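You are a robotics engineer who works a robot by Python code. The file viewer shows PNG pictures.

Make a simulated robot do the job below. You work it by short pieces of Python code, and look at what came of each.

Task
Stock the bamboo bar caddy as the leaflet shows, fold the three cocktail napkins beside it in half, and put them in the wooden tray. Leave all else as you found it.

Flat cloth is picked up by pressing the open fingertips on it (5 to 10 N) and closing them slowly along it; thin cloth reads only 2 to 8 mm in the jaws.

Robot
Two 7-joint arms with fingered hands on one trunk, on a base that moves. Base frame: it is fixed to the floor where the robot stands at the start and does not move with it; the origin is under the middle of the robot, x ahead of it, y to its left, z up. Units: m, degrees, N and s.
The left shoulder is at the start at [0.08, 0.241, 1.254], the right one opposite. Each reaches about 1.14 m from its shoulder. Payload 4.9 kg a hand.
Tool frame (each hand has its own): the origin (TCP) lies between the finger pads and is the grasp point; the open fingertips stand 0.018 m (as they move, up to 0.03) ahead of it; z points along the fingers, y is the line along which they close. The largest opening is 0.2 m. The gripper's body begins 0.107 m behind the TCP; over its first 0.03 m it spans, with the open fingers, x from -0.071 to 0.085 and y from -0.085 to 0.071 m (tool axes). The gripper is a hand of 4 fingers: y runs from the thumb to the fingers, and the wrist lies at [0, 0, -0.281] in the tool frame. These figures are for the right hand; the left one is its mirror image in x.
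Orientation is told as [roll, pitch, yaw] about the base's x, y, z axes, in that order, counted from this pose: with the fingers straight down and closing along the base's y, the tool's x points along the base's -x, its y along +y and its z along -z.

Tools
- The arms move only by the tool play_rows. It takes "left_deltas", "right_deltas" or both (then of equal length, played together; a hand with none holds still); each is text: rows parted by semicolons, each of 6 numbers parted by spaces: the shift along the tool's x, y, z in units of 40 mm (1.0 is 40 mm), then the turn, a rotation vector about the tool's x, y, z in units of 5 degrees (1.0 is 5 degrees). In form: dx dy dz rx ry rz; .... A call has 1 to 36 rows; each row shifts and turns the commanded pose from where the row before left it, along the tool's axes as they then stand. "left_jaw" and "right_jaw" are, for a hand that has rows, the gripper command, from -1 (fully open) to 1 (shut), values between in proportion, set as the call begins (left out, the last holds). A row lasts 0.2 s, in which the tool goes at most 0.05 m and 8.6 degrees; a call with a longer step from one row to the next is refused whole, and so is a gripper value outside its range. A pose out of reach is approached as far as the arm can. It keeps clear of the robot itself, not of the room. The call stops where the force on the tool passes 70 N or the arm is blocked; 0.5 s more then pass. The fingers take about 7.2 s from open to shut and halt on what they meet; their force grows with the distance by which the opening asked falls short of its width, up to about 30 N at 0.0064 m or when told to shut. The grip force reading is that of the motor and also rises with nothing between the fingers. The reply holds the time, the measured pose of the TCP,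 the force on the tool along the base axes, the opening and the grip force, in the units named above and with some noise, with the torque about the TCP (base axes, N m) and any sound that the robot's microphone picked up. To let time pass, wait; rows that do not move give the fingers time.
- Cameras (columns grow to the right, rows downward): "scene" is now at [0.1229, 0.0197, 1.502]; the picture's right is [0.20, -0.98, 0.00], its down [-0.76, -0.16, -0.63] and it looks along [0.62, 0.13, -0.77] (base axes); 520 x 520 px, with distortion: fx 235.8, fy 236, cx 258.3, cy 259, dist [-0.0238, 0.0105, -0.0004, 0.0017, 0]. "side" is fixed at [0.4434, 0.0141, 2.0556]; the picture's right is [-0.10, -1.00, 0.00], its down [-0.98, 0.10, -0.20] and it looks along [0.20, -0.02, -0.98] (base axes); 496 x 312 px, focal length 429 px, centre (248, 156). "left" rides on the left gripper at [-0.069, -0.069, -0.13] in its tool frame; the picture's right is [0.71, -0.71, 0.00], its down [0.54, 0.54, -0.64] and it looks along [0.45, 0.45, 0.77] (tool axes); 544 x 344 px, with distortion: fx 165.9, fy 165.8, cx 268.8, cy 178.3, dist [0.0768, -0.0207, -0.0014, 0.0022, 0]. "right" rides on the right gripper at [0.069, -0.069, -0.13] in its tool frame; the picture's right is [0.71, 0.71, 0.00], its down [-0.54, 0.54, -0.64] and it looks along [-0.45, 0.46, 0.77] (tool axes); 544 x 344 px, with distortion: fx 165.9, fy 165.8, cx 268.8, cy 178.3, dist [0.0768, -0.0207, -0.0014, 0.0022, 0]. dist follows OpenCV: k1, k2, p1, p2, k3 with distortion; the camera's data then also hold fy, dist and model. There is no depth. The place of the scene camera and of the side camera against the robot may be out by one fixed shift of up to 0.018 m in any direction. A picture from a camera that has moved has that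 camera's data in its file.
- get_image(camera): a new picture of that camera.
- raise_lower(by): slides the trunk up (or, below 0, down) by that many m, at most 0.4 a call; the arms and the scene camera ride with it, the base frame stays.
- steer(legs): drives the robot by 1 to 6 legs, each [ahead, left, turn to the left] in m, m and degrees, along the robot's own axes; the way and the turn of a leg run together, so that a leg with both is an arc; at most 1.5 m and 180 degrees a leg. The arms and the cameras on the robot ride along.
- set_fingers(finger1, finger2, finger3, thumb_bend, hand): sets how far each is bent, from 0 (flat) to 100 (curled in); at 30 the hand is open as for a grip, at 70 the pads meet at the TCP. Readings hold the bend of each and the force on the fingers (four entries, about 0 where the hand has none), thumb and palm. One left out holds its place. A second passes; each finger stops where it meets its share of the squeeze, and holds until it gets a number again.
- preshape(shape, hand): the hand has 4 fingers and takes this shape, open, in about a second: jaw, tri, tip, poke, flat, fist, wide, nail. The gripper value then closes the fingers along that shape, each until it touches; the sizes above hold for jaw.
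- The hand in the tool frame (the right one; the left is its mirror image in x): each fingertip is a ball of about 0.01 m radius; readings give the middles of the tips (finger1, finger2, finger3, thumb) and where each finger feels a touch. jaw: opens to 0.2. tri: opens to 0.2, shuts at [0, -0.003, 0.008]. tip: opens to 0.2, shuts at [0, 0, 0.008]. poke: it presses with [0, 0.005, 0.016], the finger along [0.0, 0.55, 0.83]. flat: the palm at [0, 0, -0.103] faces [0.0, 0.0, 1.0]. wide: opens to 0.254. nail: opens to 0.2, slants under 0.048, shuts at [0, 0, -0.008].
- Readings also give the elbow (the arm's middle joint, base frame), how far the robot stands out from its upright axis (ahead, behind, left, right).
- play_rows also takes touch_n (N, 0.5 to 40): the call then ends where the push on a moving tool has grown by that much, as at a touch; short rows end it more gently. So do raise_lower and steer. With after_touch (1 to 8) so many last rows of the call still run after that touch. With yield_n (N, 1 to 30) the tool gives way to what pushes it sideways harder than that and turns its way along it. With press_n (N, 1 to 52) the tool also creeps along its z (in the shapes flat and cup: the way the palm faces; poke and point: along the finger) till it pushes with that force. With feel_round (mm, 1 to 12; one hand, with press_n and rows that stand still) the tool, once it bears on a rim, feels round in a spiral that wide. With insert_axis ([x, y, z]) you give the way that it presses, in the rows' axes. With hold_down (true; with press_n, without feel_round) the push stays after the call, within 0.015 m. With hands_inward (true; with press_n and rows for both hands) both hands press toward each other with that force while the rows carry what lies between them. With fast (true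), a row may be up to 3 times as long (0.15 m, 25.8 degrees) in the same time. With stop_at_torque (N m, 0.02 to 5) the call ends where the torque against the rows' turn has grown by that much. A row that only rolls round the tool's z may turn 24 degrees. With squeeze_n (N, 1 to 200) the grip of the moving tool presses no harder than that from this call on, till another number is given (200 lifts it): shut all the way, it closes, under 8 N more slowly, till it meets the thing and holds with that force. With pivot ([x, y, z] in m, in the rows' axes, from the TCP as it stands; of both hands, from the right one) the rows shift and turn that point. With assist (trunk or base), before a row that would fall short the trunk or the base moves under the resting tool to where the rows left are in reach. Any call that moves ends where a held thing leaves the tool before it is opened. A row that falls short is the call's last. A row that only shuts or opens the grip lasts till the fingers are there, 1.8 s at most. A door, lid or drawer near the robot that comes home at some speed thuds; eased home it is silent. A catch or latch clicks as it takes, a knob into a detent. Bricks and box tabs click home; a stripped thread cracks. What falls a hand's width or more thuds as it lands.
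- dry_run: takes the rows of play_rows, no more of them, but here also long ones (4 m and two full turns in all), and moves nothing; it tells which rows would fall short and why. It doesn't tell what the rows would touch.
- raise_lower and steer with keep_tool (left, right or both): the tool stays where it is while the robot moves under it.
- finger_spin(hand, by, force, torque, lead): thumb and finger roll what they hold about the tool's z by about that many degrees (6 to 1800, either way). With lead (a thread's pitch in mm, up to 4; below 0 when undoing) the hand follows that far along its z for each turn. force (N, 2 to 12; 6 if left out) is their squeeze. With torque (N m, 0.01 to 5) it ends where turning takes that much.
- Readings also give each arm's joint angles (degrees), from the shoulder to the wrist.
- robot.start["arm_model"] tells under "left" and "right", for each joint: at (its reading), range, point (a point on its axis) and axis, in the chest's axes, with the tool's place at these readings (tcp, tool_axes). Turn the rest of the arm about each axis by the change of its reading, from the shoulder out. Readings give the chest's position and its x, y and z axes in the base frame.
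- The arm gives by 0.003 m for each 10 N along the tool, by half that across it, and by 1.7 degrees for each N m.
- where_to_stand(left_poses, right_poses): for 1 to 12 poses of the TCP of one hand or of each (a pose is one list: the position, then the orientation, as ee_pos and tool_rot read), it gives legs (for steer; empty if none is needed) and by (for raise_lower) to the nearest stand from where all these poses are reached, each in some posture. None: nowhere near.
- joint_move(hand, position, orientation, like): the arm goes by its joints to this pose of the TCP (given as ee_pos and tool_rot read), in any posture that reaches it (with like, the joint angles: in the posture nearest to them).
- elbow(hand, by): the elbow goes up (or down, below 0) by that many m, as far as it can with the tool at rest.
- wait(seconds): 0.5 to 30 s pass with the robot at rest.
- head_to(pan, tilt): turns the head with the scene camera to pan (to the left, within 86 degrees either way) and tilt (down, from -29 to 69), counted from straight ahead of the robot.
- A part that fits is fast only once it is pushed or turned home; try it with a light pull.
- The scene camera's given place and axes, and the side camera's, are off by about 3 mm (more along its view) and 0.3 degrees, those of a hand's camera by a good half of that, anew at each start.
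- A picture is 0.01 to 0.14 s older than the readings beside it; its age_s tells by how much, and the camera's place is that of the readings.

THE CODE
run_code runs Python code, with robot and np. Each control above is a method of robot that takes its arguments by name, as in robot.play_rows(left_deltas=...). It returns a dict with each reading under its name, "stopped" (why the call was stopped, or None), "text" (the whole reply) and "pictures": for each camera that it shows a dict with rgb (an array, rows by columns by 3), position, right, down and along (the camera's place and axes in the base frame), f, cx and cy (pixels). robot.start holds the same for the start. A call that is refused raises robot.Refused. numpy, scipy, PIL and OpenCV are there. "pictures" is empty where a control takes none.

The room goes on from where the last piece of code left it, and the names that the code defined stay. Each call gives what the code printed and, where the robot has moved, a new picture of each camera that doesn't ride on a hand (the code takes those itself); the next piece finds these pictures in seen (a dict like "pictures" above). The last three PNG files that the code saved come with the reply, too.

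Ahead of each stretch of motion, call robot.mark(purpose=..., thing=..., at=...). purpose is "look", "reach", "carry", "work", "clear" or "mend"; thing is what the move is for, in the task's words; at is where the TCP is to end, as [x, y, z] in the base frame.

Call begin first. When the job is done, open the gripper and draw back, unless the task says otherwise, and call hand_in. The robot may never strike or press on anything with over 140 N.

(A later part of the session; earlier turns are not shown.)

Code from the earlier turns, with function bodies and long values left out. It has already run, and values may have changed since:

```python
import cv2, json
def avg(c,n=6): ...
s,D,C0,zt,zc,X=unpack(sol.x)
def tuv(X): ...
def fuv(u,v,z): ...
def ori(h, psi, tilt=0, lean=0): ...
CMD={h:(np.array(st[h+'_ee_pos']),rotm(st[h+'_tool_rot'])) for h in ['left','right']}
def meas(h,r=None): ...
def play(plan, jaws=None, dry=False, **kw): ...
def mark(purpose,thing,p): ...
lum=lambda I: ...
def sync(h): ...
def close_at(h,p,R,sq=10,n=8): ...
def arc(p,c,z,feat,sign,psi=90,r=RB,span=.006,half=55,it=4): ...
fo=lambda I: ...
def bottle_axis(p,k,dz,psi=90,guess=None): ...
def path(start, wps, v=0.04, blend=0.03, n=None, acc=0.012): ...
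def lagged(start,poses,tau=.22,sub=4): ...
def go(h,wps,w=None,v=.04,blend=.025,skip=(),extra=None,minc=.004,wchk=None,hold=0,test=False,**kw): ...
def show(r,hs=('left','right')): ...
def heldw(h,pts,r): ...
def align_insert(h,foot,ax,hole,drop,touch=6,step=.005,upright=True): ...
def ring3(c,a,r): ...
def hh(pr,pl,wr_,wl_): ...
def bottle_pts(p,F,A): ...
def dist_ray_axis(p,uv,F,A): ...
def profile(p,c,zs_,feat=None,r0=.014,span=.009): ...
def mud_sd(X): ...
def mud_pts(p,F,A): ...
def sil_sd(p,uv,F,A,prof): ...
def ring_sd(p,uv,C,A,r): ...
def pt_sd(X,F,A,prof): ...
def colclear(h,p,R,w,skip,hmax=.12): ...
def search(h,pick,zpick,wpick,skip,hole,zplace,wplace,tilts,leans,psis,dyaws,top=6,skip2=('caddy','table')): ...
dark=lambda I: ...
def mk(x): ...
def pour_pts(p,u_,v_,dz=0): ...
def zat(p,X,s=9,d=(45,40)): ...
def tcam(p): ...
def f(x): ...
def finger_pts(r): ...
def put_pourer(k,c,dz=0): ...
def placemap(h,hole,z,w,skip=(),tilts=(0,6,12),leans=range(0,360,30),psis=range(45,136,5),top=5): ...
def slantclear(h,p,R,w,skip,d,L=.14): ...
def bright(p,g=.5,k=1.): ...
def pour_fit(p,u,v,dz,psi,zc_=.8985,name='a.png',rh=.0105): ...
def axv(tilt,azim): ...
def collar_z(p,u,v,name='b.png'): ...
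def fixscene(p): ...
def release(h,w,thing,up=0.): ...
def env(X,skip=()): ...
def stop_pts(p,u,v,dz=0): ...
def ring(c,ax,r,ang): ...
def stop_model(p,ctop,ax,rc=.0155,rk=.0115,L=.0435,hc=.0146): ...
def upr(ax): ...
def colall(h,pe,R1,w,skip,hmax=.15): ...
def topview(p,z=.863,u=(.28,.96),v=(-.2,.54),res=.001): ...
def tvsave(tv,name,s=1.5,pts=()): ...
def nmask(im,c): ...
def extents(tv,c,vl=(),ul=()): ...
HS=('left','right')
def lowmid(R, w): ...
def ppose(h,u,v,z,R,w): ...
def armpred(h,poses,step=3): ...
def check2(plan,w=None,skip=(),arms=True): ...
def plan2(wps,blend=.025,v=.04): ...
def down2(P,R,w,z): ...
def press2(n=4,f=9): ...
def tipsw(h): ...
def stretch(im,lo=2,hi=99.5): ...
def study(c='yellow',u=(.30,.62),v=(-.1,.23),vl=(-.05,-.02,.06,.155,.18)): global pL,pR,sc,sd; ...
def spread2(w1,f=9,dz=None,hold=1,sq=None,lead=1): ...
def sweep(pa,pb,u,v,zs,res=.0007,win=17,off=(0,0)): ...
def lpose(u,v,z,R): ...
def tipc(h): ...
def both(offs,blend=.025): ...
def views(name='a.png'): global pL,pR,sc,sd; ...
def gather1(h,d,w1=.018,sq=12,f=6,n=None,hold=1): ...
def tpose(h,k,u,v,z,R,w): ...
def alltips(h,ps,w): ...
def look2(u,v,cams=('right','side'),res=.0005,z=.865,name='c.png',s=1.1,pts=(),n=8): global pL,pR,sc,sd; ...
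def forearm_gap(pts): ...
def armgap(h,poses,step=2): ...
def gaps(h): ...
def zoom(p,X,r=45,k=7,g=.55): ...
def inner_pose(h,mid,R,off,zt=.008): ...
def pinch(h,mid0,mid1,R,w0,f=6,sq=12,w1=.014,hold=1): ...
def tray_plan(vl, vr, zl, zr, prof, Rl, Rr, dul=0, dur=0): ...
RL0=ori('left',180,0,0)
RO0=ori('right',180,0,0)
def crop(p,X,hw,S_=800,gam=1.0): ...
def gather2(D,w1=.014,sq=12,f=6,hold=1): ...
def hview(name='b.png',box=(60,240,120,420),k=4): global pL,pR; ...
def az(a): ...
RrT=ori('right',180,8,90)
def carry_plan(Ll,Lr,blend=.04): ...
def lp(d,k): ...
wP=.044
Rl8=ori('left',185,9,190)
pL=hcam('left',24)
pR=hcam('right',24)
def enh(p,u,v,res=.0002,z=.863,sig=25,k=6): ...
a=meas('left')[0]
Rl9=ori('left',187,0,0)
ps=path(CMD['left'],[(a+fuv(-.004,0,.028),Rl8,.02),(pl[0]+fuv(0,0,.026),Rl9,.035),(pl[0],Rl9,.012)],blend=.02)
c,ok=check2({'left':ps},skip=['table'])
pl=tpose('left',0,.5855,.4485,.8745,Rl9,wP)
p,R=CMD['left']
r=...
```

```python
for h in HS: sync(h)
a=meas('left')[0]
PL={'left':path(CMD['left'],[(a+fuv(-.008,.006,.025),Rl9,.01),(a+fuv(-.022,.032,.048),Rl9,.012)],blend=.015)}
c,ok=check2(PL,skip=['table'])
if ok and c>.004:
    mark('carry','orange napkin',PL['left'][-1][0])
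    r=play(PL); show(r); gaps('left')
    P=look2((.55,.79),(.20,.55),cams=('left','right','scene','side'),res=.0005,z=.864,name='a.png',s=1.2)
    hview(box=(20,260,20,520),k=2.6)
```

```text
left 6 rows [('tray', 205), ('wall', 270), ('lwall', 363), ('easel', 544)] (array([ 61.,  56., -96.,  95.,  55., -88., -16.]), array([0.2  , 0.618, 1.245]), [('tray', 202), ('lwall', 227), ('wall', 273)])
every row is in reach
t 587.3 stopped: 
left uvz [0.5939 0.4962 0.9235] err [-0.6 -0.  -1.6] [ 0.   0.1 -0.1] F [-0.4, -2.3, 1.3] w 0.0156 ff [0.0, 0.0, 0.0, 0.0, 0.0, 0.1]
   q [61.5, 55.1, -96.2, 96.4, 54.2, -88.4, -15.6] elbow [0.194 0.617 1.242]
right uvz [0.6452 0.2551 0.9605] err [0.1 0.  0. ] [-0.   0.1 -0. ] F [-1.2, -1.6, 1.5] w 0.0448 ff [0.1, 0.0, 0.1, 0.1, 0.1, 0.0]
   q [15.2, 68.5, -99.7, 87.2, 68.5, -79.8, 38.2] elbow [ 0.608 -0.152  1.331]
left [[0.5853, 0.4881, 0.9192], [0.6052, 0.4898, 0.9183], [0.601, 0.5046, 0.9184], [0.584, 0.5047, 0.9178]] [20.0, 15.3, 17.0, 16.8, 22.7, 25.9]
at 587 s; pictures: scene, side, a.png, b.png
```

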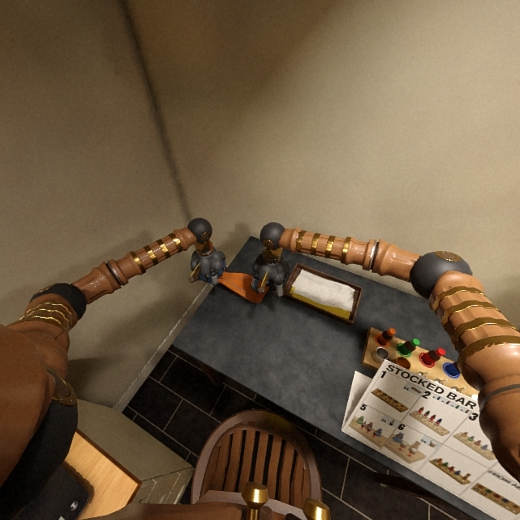

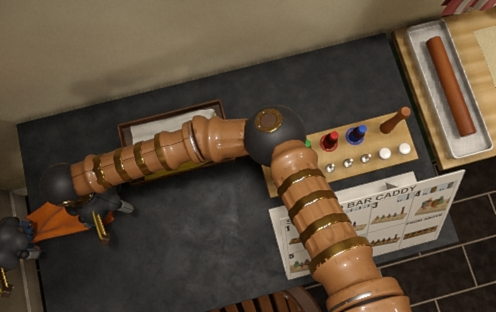

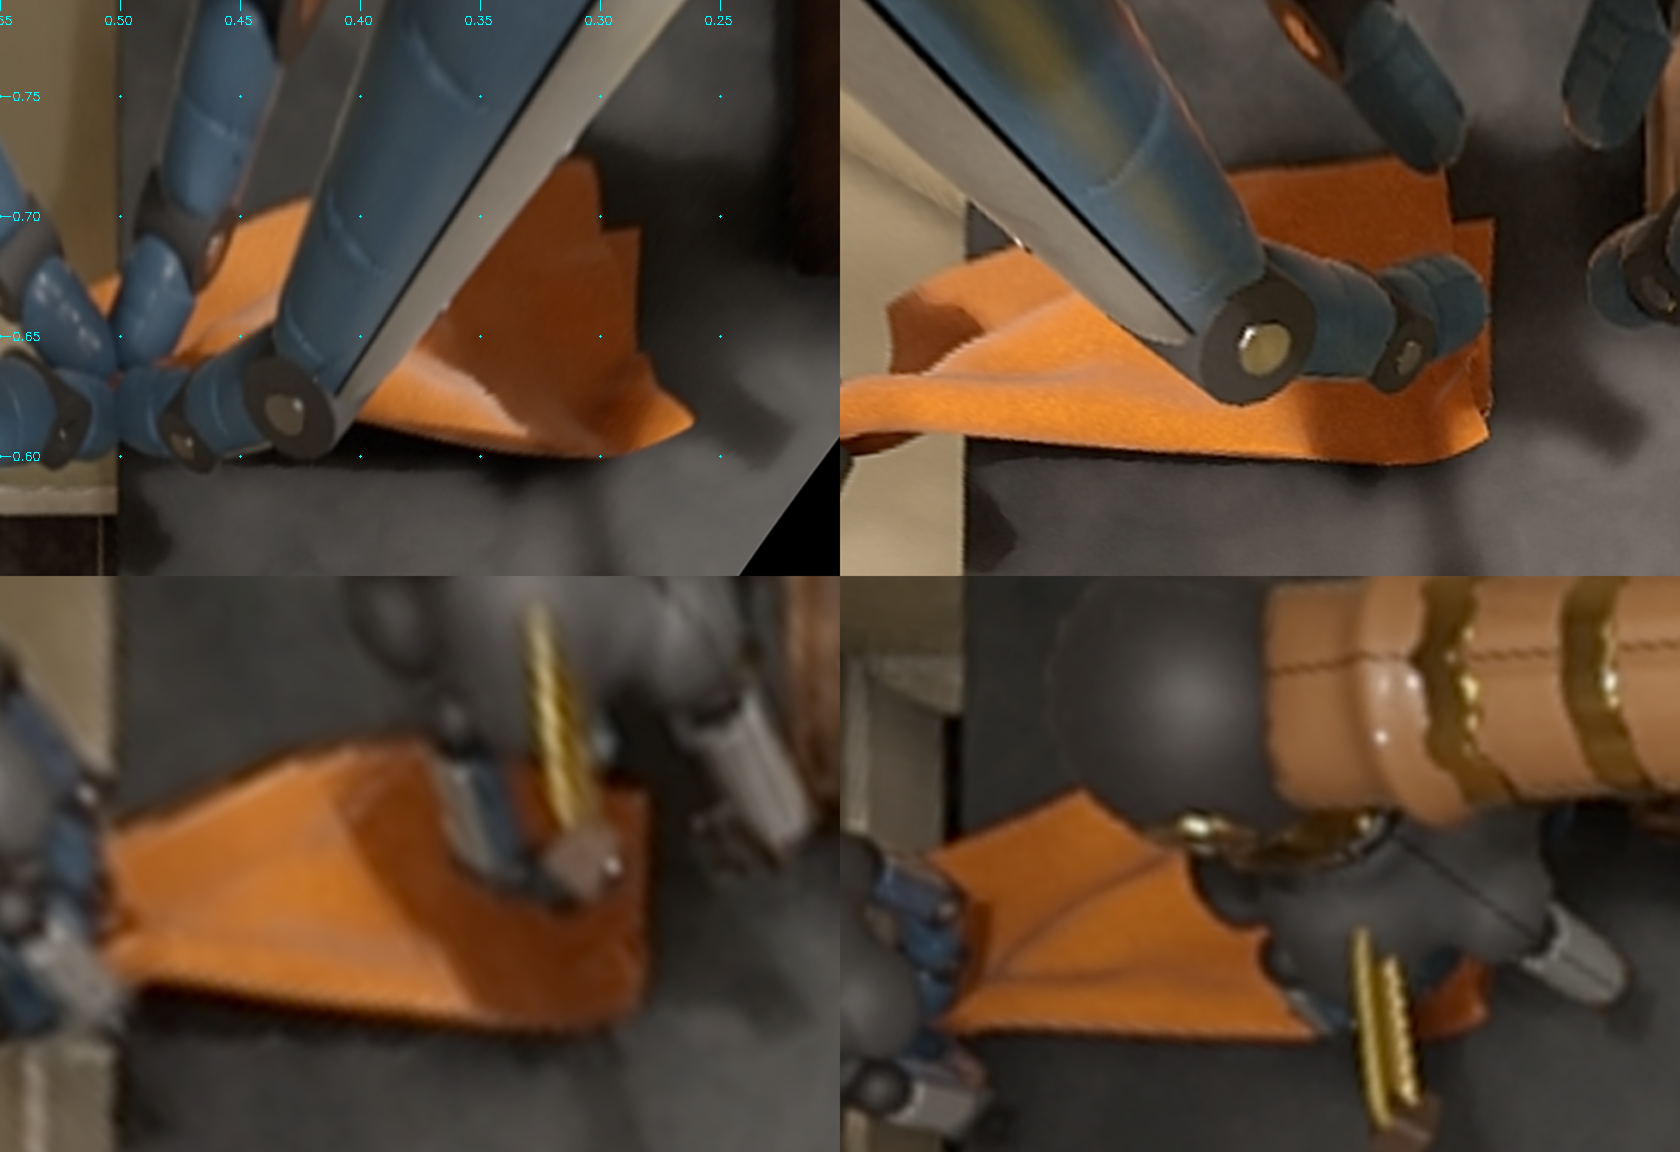

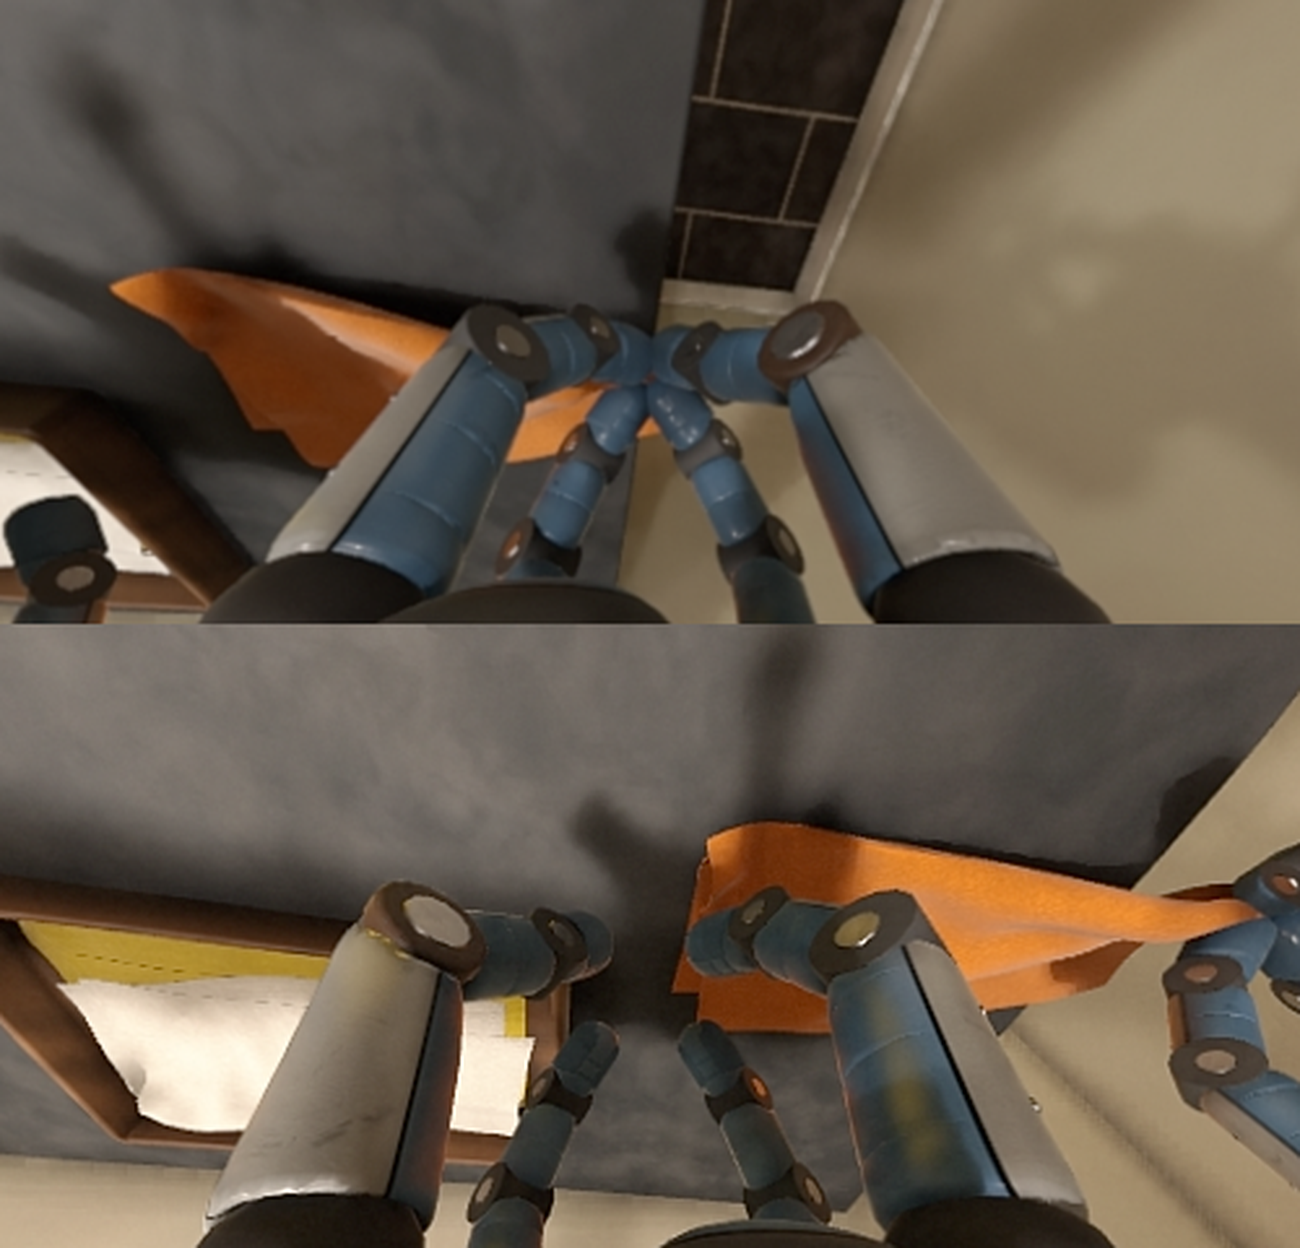

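```python
for h in HS: sync(h)
pr=tpose('right',0,.591,.308,.8745,RO0,.0448); print(alltips('right',pr,.0448))
a=meas('left')[0]
psr=path(CMD['right'],[(pr[0]+fuv(0,0,.04),RO0,.025),(pr[0],RO0,.012)],blend=.02)
PL={'right':psr,'left':path(CMD['left'],[(a+fuv(.004,-.005,-.004),ori('left',182,0,0),.003)],n=len(psr))}
c,ok=check2(PL,skip=['table']); g=armgap('right',psr)
if ok and g>.02 and c>.01:
    mark('reach','orange napkin',pr[0])
    r=play(PL); sync('right'); p,R=CMD['right']
    r=play({'right':[(p+[0,0,-.002],R),(p+[0,0,-.0035],R),(p+[0,0,-.0035],R)]},press_n=7); show(r); gaps('right')
    P=look2((.56,.74),(.22,.40),cams=('right','left'),res=.00025,z=.866,name='a.png',s=1.1)
```

```text
[[0.591  0.308  0.8745]
 [0.6368 0.308  0.8745]
 [0.6368 0.2622 0.8745]
 [0.591  0.2622 0.8745]]
right 7 rows [('tray', 27), ('wall', 241), ('caddy', 348), ('card', 354)] (array([   9.,   62., -101.,   79.,   64.,  -75.,   46.]), array([ 0.582, -0.11 ,  1.287]), [('tray', 29), ('card', 107), ('orange_c', 231)])
left 7 rows [('tray', 239), ('wall', 288), ('lwall', 363), ('card', 572)] (array([ 60.,  56., -97.,  95.,  55., -87., -21.]), array([0.205, 0.617, 1.245]), [('lwall', 228), ('tray', 231), ('wall', 288)])
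hand-hand 69
every row is in reach
forearm-card gap [178.0, 157.0, 146.0, 136.0, 136.0] elbow [ 0.582 -0.11   1.287] q [   9.   62. -101.   79.   64.  -75.   46.]
t 590.2 stopped: 
left uvz [0.5981 0.4907 0.9194] err [ 0.2 -0.5 -0.1] [-0.1  0.  -0.1] F [-0.6, -0.7, 0.4] w 0.0156 ff [0.1, 0.0, 0.0, 0.1, 0.0, 0.0]
   q [60.4, 55.9, -97.2, 95.4, 55.2, -86.8, -19.8] elbow [0.202 0.618 1.248]
right uvz [0.6142 0.2849 0.8805] err [0. 0. 0.] [0. 0. 0.] F [1.3, 0.0, 6.4] w 0.0446 ff [0.1, 0.0, 0.0, 0.0, 1.2, 0.0]
   q [9.4, 62.1, -101.1, 79.4, 63.3, -75.1, 46.0] elbow [ 0.58  -0.113  1.286]
right [[0.5921, 0.3076, 0.8725], [0.6357, 0.3071, 0.8726], [0.6372, 0.2624, 0.8731], [0.5919, 0.2618, 0.8723]] [43.6, 44.7, 45.3, 45.8, 63.8, 63.1]
at 590 s; pictures: scene, side, a.png
```

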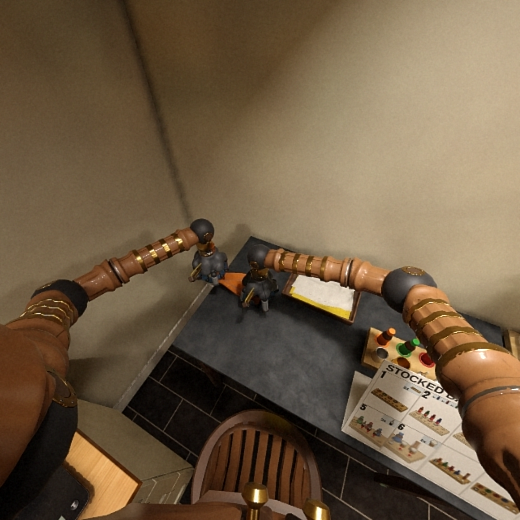

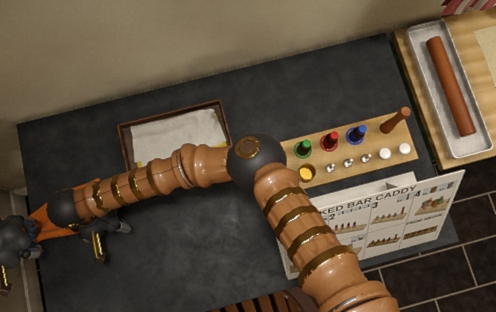

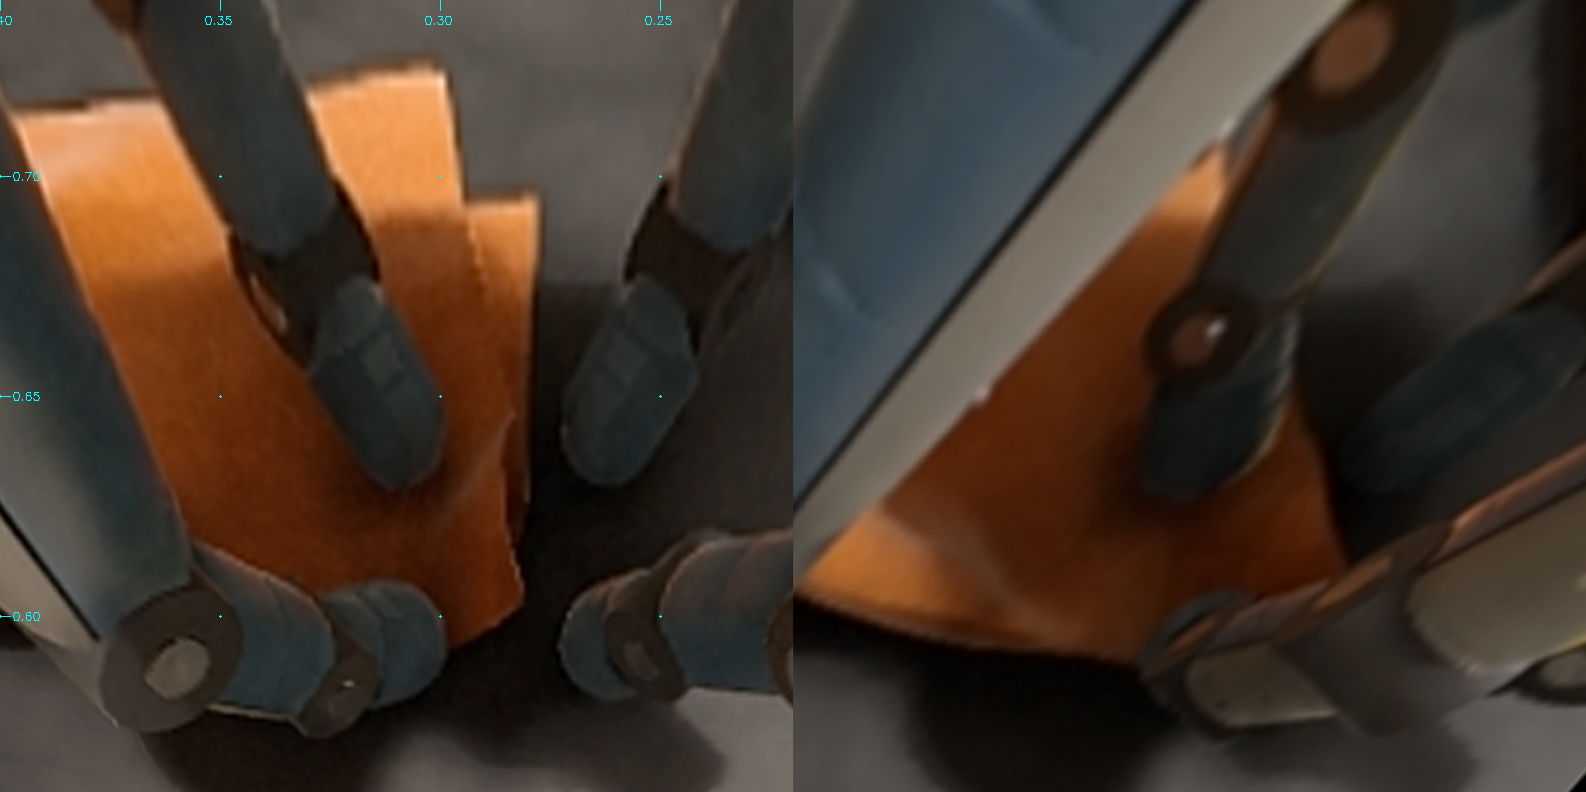

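```python
r=gather2({'right':fuv(.010,.011,-.003)}); show(r,('right',)); gaps('right')
sync('right')
r=play({'right':[CMD['right']]*3},{'right':1},press_n=3,squeeze_n=12); show(r,('right',)); g=gaps('right')
P=look2((.56,.74),(.22,.40),cams=('right','left'),res=.00025,z=.866,name='a.png',s=1.1)
```

```text
t 591.8 stopped: 
right uvz [0.6229 0.295  0.8786] err [0. 0. 0.] [0. 0. 0.] F [-0.6, -3.3, 6.7] w 0.018 ff [0.0, 0.1, 0.0, 0.0, 0.1, 0.0]
   q [7.5, 62.1, -99.9, 76.0, 64.2, -74.9, 44.1] elbow [ 0.578 -0.101  1.287]
right [[0.6109, 0.3036, 0.8729], [0.6307, 0.3037, 0.8741], [0.6313, 0.2845, 0.8733], [0.613, 0.2848, 0.8722]] [19.8, 19.2, 18.4, 19.0, 27.9, 26.0]
t 592.6 stopped: 
right uvz [0.624  0.2961 0.8793] err [0. 0. 0.] [0. 0. 0.] F [0.9, -1.8, 2.6] w 0.018 ff [0.0, 0.1, 0.0, 0.0, 0.0, 0.0]
   q [7.5, 62.1, -99.8, 76.0, 64.1, -74.9, 44.2] elbow [ 0.578 -0.101  1.287]
right [[0.6135, 0.3053, 0.8733], [0.6318, 0.3049, 0.8748], [0.6324, 0.2857, 0.874], [0.6141, 0.2859, 0.8729]] [18.3, 19.2, 18.4, 19.4, 27.2, 26.0]
at 593 s; pictures: scene, side, a.png
```

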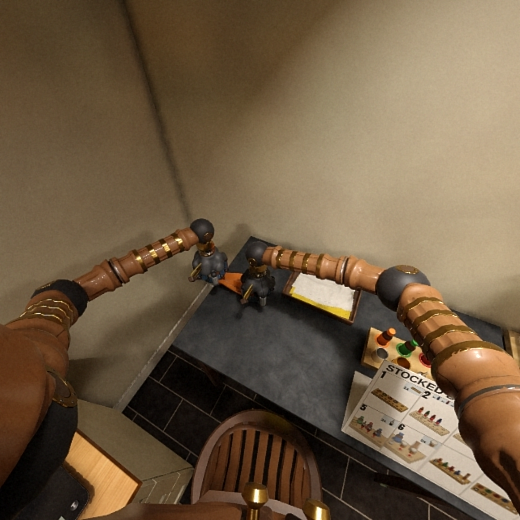

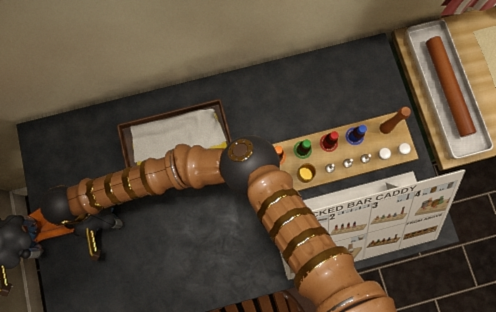

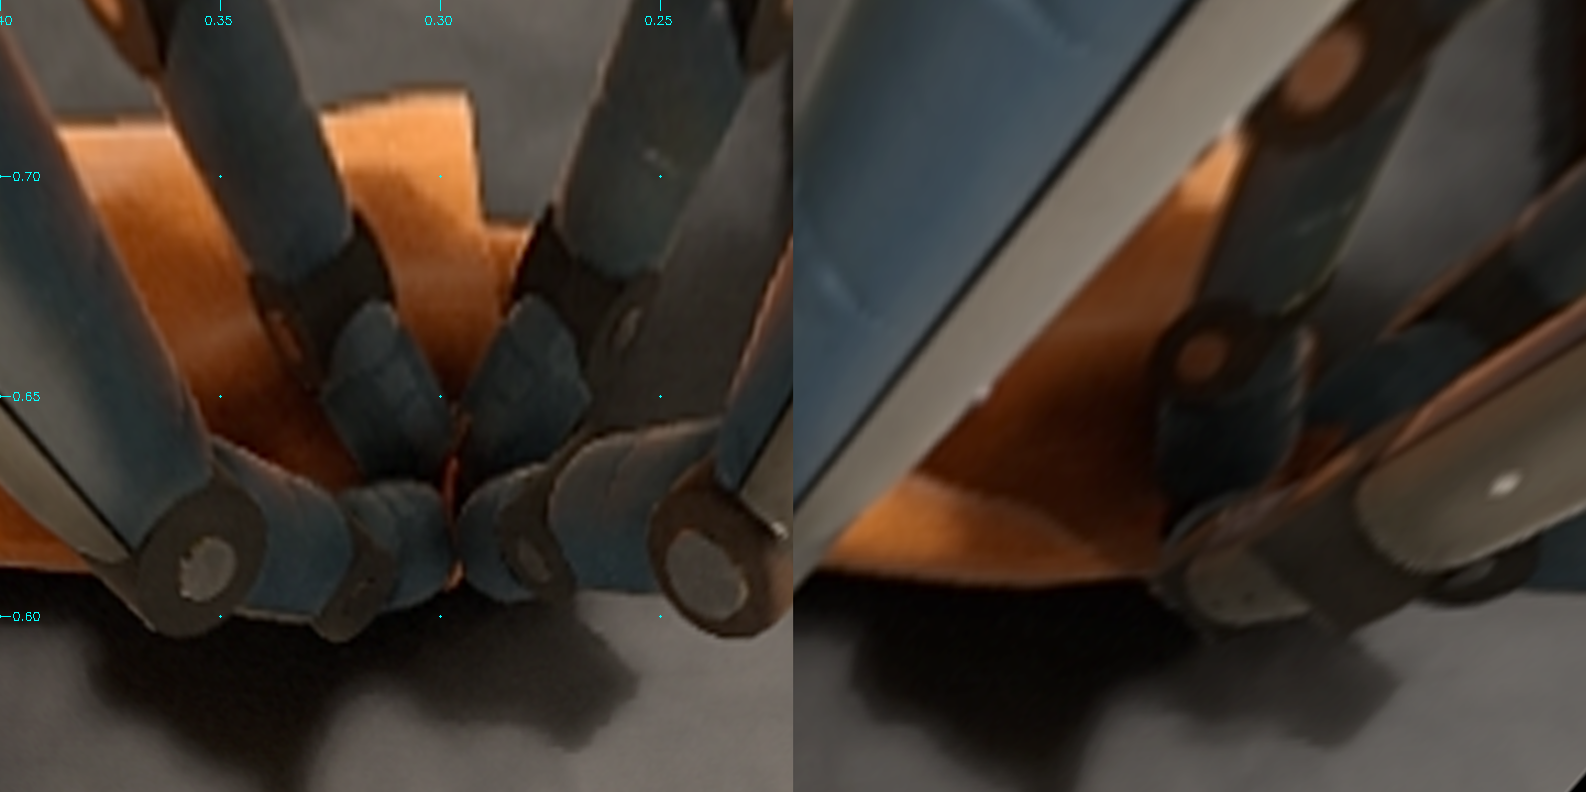

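```python
for h in HS: sync(h)
PL1={'right':path(CMD['right'],[(fuv(.617,.291,.921),RO0,.012)])}
g=armgap('right',PL1['right'])
mark('carry','orange napkin',fuv(.81,-.04,.92))
r=play(PL1); show(r); gaps('right'); gaps('left')
for h in HS: sync(h)
PL=carry_plan([(.618,.490,.975,RL0,.016),(.62,.45,1.02,RL0,.022),(.608,.24,1.024,RL0,.028),(.61,.167,1.02,RL0,.02)],
              [(.625,.287,.975,RO0,.016),(.623,.246,1.02,RO0,.022),(.608,.036,1.024,RrT,.028),(.61,-.038,1.02,RrT,.02)])
print(np.round([np.linalg.norm(a[0]-b[0]) for a,b in zip(PL['left'],PL['right'])],4))
c,ok=check2(PL,skip=['table']); g=armgap('right',PL['right'])
hview(box=(20,280,20,520),k=2.6)
```

```text
forearm-card gap [140.0, 149.0, 153.0] elbow [ 0.59  -0.11   1.303] q [  9.  64. -99.  81.  65. -78.  47.]
t 593.8 stopped: 
left uvz [0.5982 0.4907 0.9196] err [-0.1  0.   0.1] [0. 0. 0.] F [-0.8, 0.1, 0.9] w 0.0156 ff [0.1, 0.1, 0.1, 0.0, 0.1, 0.0]
   q [60.4, 56.0, -97.2, 95.6, 55.2, -86.9, -19.8] elbow [0.202 0.618 1.248]
right uvz [0.6169 0.2902 0.9205] err [ 0.1 -0.8 -0.5] [-0.1 -0.2  0.1] F [2.4, 0.1, -1.0] w 0.0178 ff [0.0, 0.0, 0.0, 0.1, 0.1, 0.0]
   q [9.9, 63.8, -98.5, 82.5, 64.2, -79.0, 47.3] elbow [ 0.588 -0.116  1.3  ]
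right [[0.6066, 0.2994, 0.9145], [0.6248, 0.2988, 0.916], [0.6253, 0.2797, 0.9152], [0.6065, 0.28, 0.9151]] [18.3, 19.2, 18.8, 19.5, 27.2, 26.3]
left [[0.5889, 0.4834, 0.9153], [0.6089, 0.4834, 0.9144], [0.6059, 0.4984, 0.9145], [0.589, 0.5001, 0.9139]] [20.0, 15.3, 17.0, 16.8, 22.7, 25.9]
[0.2018 0.2023 0.2033 0.2042 0.2054 0.2062 0.2068 0.2074 0.2073 0.207  0.2068 0.2065 0.2063 0.2061 0.2056 0.2054 0.2053 0.2051 0.205 ]
left 19 rows [('tray', 117), ('card', 257), ('wall', 267), ('steel', 302)] (array([  29.,   56.,  -88.,  106.,   57., -100.,   14.]), array([0.366, 0.499, 1.25 ]), [('tray', 114), ('lwall', 219), ('card', 255)])
right 19 rows [('tray', 60), ('card', 95), ('orange_c', 118), ('steel', 123)] (array([  50.,   75., -109.,  120.,   67.,  -90.,   45.]), array([ 0.57 , -0.405,  1.375]), [('tray', 58), ('card', 89), ('orange_c', 111)])
hand-hand 47
every row is in reach
forearm-card gap [155.0, 170.0, 185.0, 196.0, 201.0, 203.0, 200.0, 194.0, 188.0, 183.0, 183.0] elbow [ 0.57  -0.405  1.373] q [  50.   75. -109.  120.   67.  -90.   45.]
at 596 s; pictures: scene, side, b.png
```

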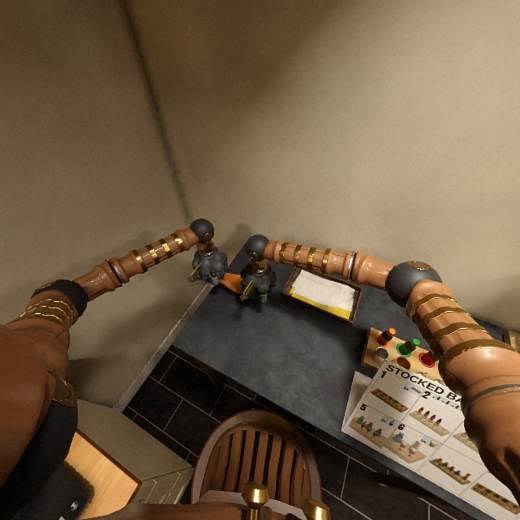

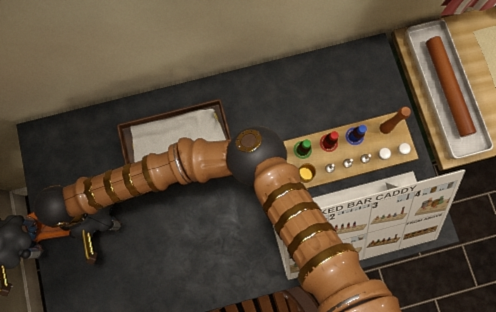

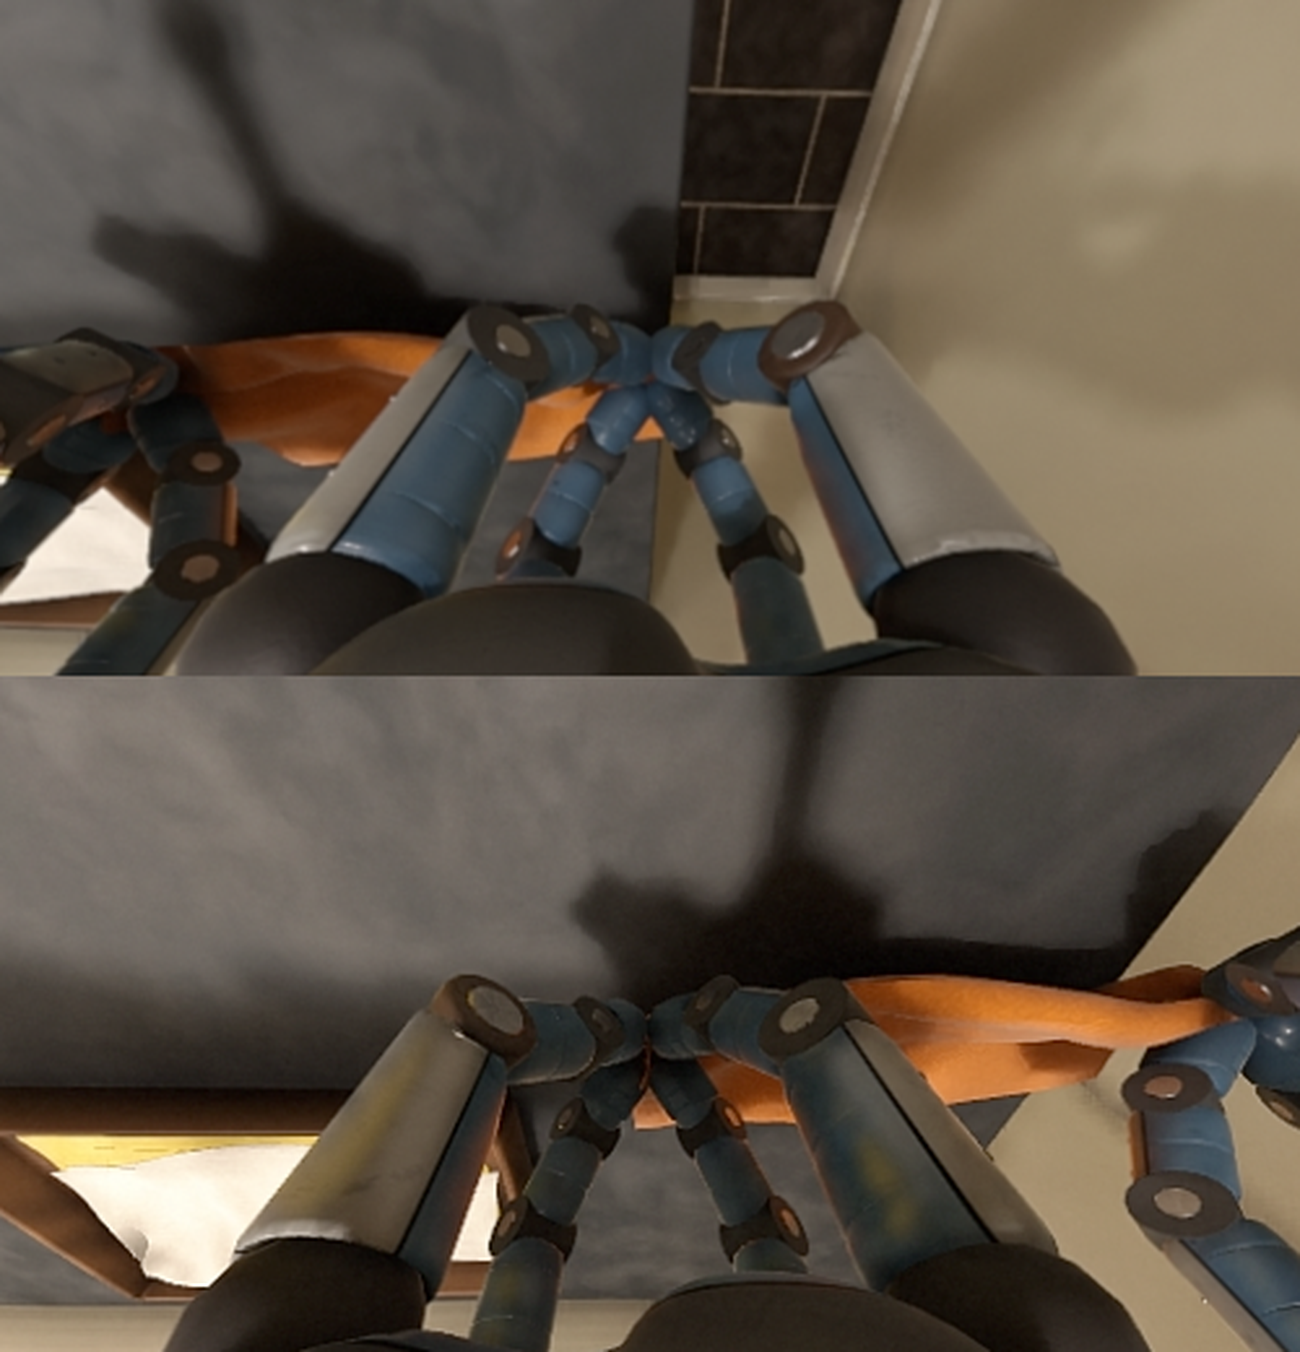

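```python
if ok and g>.02:
    r=play(PL); show(r); gaps('right'); gaps('left')
    hview(box=(20,280,20,520),k=2.6)
    sc=avg('scene',10); A,_=crop(sc,fuv(.62,.065,.95),55,1000,gam=.7); A.save('a.png')
```

```text
t 603.0 stopped: 
left uvz [0.6078 0.1658 1.0196] err [-2.  -1.5 -0.4] [-0.2  0.1  0.4] F [0.4, -0.5, 1.0] w 0.0156 ff [0.1, 0.1, 0.0, 0.1, 0.1, 0.0]
   q [29.3, 55.2, -88.7, 107.2, 56.3, -100.5, 13.7] elbow [0.362 0.5   1.248]
right uvz [ 0.6103 -0.0385  1.0195] err [ 0.4 -0.4 -0.5] [ 0.   0.2 -0. ] F [1.1, 1.3, 0.5] w 0.0178 ff [0.0, 0.0, 0.0, 0.0, 0.0, 0.1]
   q [50.1, 75.2, -109.3, 121.1, 67.1, -89.6, 45.2] elbow [ 0.569 -0.407  1.375]
right [[0.5999, -0.0301, 1.0123], [0.6181, -0.0305, 1.0138], [0.6186, -0.0496, 1.0156], [0.5998, -0.0493, 1.0156]] [18.3, 19.2, 18.8, 19.5, 27.2, 26.3]
left [[0.5982, 0.1589, 1.0153], [0.6182, 0.158, 1.0144], [0.6159, 0.1732, 1.0145], [0.5991, 0.1755, 1.0139]] [20.0, 15.3, 17.0, 16.8, 22.7, 25.9]
at 603 s; pictures: scene, side, b.png, a.png
```

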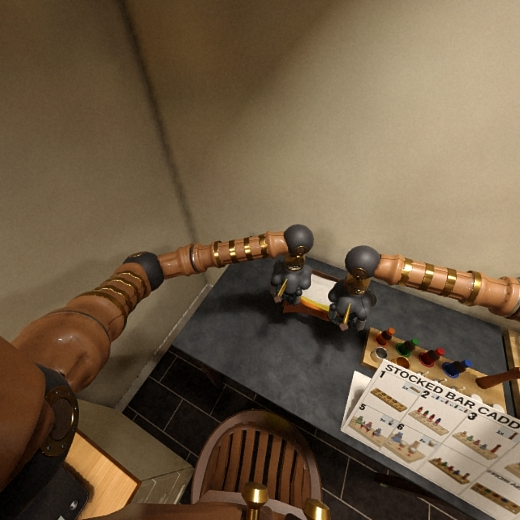

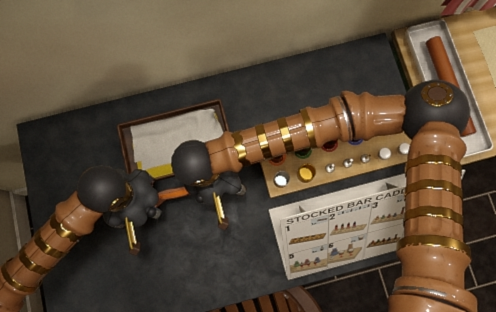

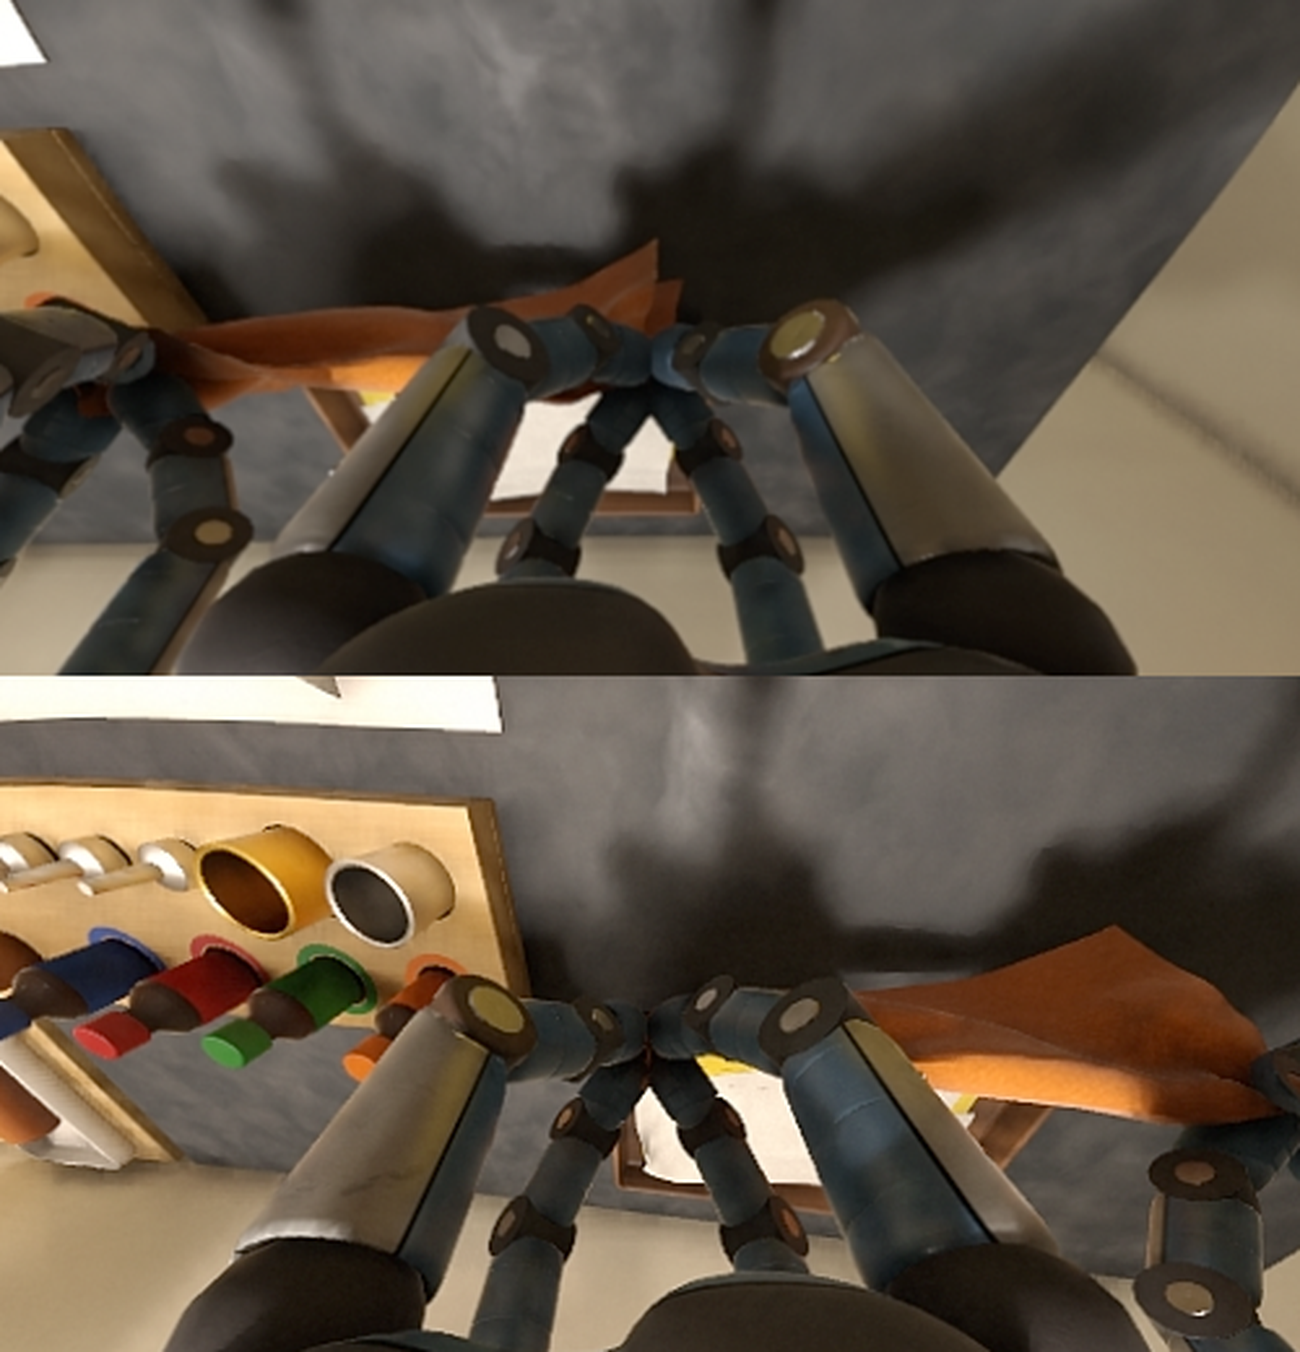

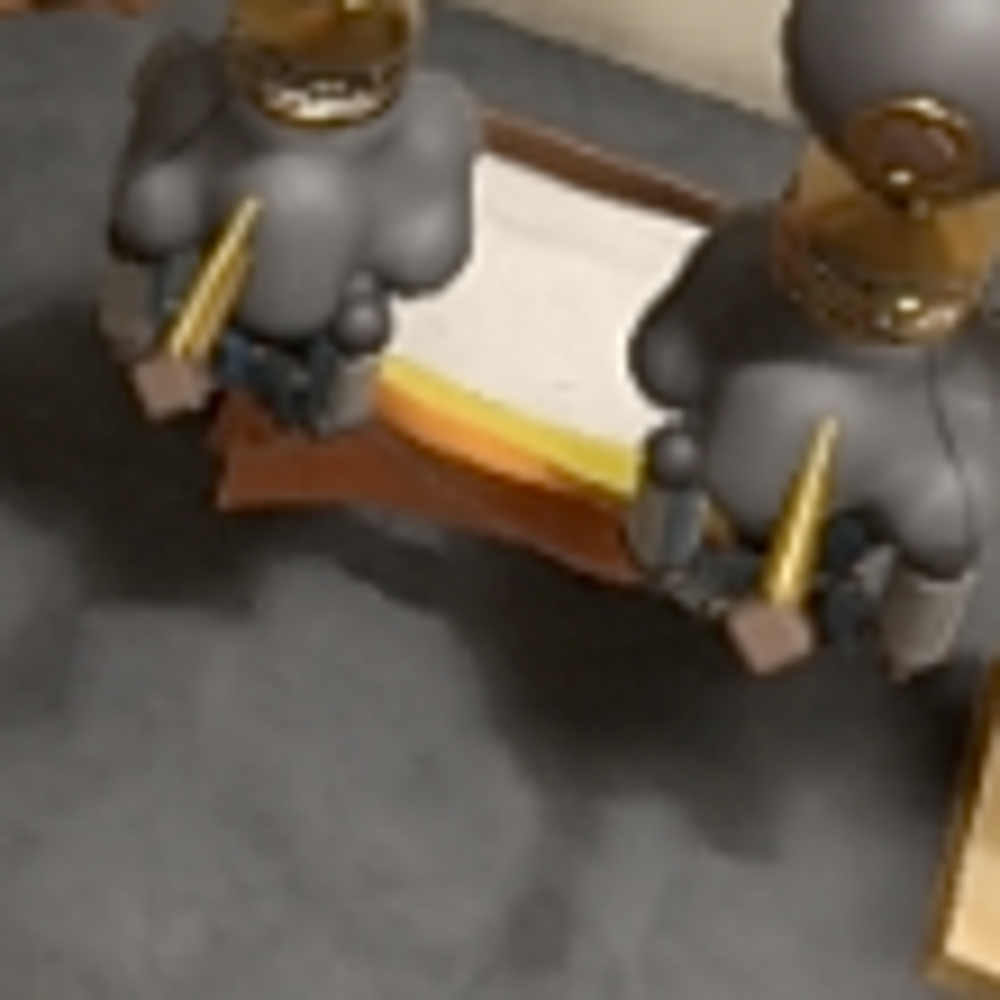

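```python
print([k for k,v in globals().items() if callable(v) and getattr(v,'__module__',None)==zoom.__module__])
def rayof(p,x,y):
    K=np.array([[p['f'],0,p['cx']],[0,p.get('fy',p['f']),p['cy']],[0,0,1.]]); d=np.array(p.get('dist',[0]*5),float)
    n=cv2.undistortPoints(np.array([[[x,y]]],float),K,d).ravel()
    v=n[0]*np.array(p['right'])+n[1]*np.array(p['down'])+np.array(p['along']); return np.array(p['position'],float),v/np.linalg.norm(v)
def tri_(*rs):
    A=sum(np.eye(3)-np.outer(d,d) for o,d in rs); b=sum((np.eye(3)-np.outer(d,d))@o for o,d in rs); X=np.linalg.solve(A,b)
    return tuv(X),[round(float(np.linalg.norm(np.cross(X-o,d)))*1e3,1) for o,d in rs]
A,oa=crop(sc,fuv(.62,.065,.95),55,1000,gam=.7); s_=lambda x,y:(oa[0]+x/oa[2]-.5,oa[1]+y/oa[2]-.5)
sc2=dict(sc,position=np.array(sc['position'])+fuv(.004,-.004,0))
print(tri_(rayof(pL,272.2,111),rayof(pR,447.6,115.3),rayof(sc2,*s_(222,508))))
print(tri_(rayof(pL,282.2,127.2),rayof(sc2,*s_(208,437))))
sd=dict(C0['side'],rgb=avg('side',10)['rgb']); B,_=crop(sd,fuv(.62,.065,.95),60,1000,gam=.7); B.save('a.png')
C,_=crop(pL,fuv(.64,-.04,.97),60,900,gam=.6); C.save('b.png')
```

```text
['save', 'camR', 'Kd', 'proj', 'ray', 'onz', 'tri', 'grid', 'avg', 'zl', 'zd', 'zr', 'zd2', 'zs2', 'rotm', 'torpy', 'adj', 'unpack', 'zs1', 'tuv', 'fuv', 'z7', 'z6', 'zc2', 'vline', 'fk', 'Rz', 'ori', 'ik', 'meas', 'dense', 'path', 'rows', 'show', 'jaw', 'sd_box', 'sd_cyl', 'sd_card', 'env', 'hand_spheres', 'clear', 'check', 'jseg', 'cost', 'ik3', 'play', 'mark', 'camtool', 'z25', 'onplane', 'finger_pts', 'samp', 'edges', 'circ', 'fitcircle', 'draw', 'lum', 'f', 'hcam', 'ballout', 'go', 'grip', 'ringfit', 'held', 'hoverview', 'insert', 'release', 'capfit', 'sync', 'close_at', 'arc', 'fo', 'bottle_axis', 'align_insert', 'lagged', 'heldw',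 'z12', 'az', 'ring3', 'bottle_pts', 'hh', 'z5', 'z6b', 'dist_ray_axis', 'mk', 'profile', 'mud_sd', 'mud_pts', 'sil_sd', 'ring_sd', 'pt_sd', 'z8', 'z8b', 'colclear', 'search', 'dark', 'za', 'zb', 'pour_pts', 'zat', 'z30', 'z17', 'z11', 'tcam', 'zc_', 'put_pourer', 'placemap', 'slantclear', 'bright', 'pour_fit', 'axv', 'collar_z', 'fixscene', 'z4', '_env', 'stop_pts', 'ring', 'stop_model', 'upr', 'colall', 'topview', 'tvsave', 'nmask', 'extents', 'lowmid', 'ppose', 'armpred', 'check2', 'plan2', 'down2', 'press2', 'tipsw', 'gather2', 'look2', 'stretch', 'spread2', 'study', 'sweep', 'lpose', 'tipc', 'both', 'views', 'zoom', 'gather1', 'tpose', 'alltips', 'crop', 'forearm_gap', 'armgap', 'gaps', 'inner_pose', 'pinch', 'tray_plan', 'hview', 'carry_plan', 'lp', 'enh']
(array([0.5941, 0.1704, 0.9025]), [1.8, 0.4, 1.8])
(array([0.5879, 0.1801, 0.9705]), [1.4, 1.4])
at 603 s; pictures: a.png, b.png
```

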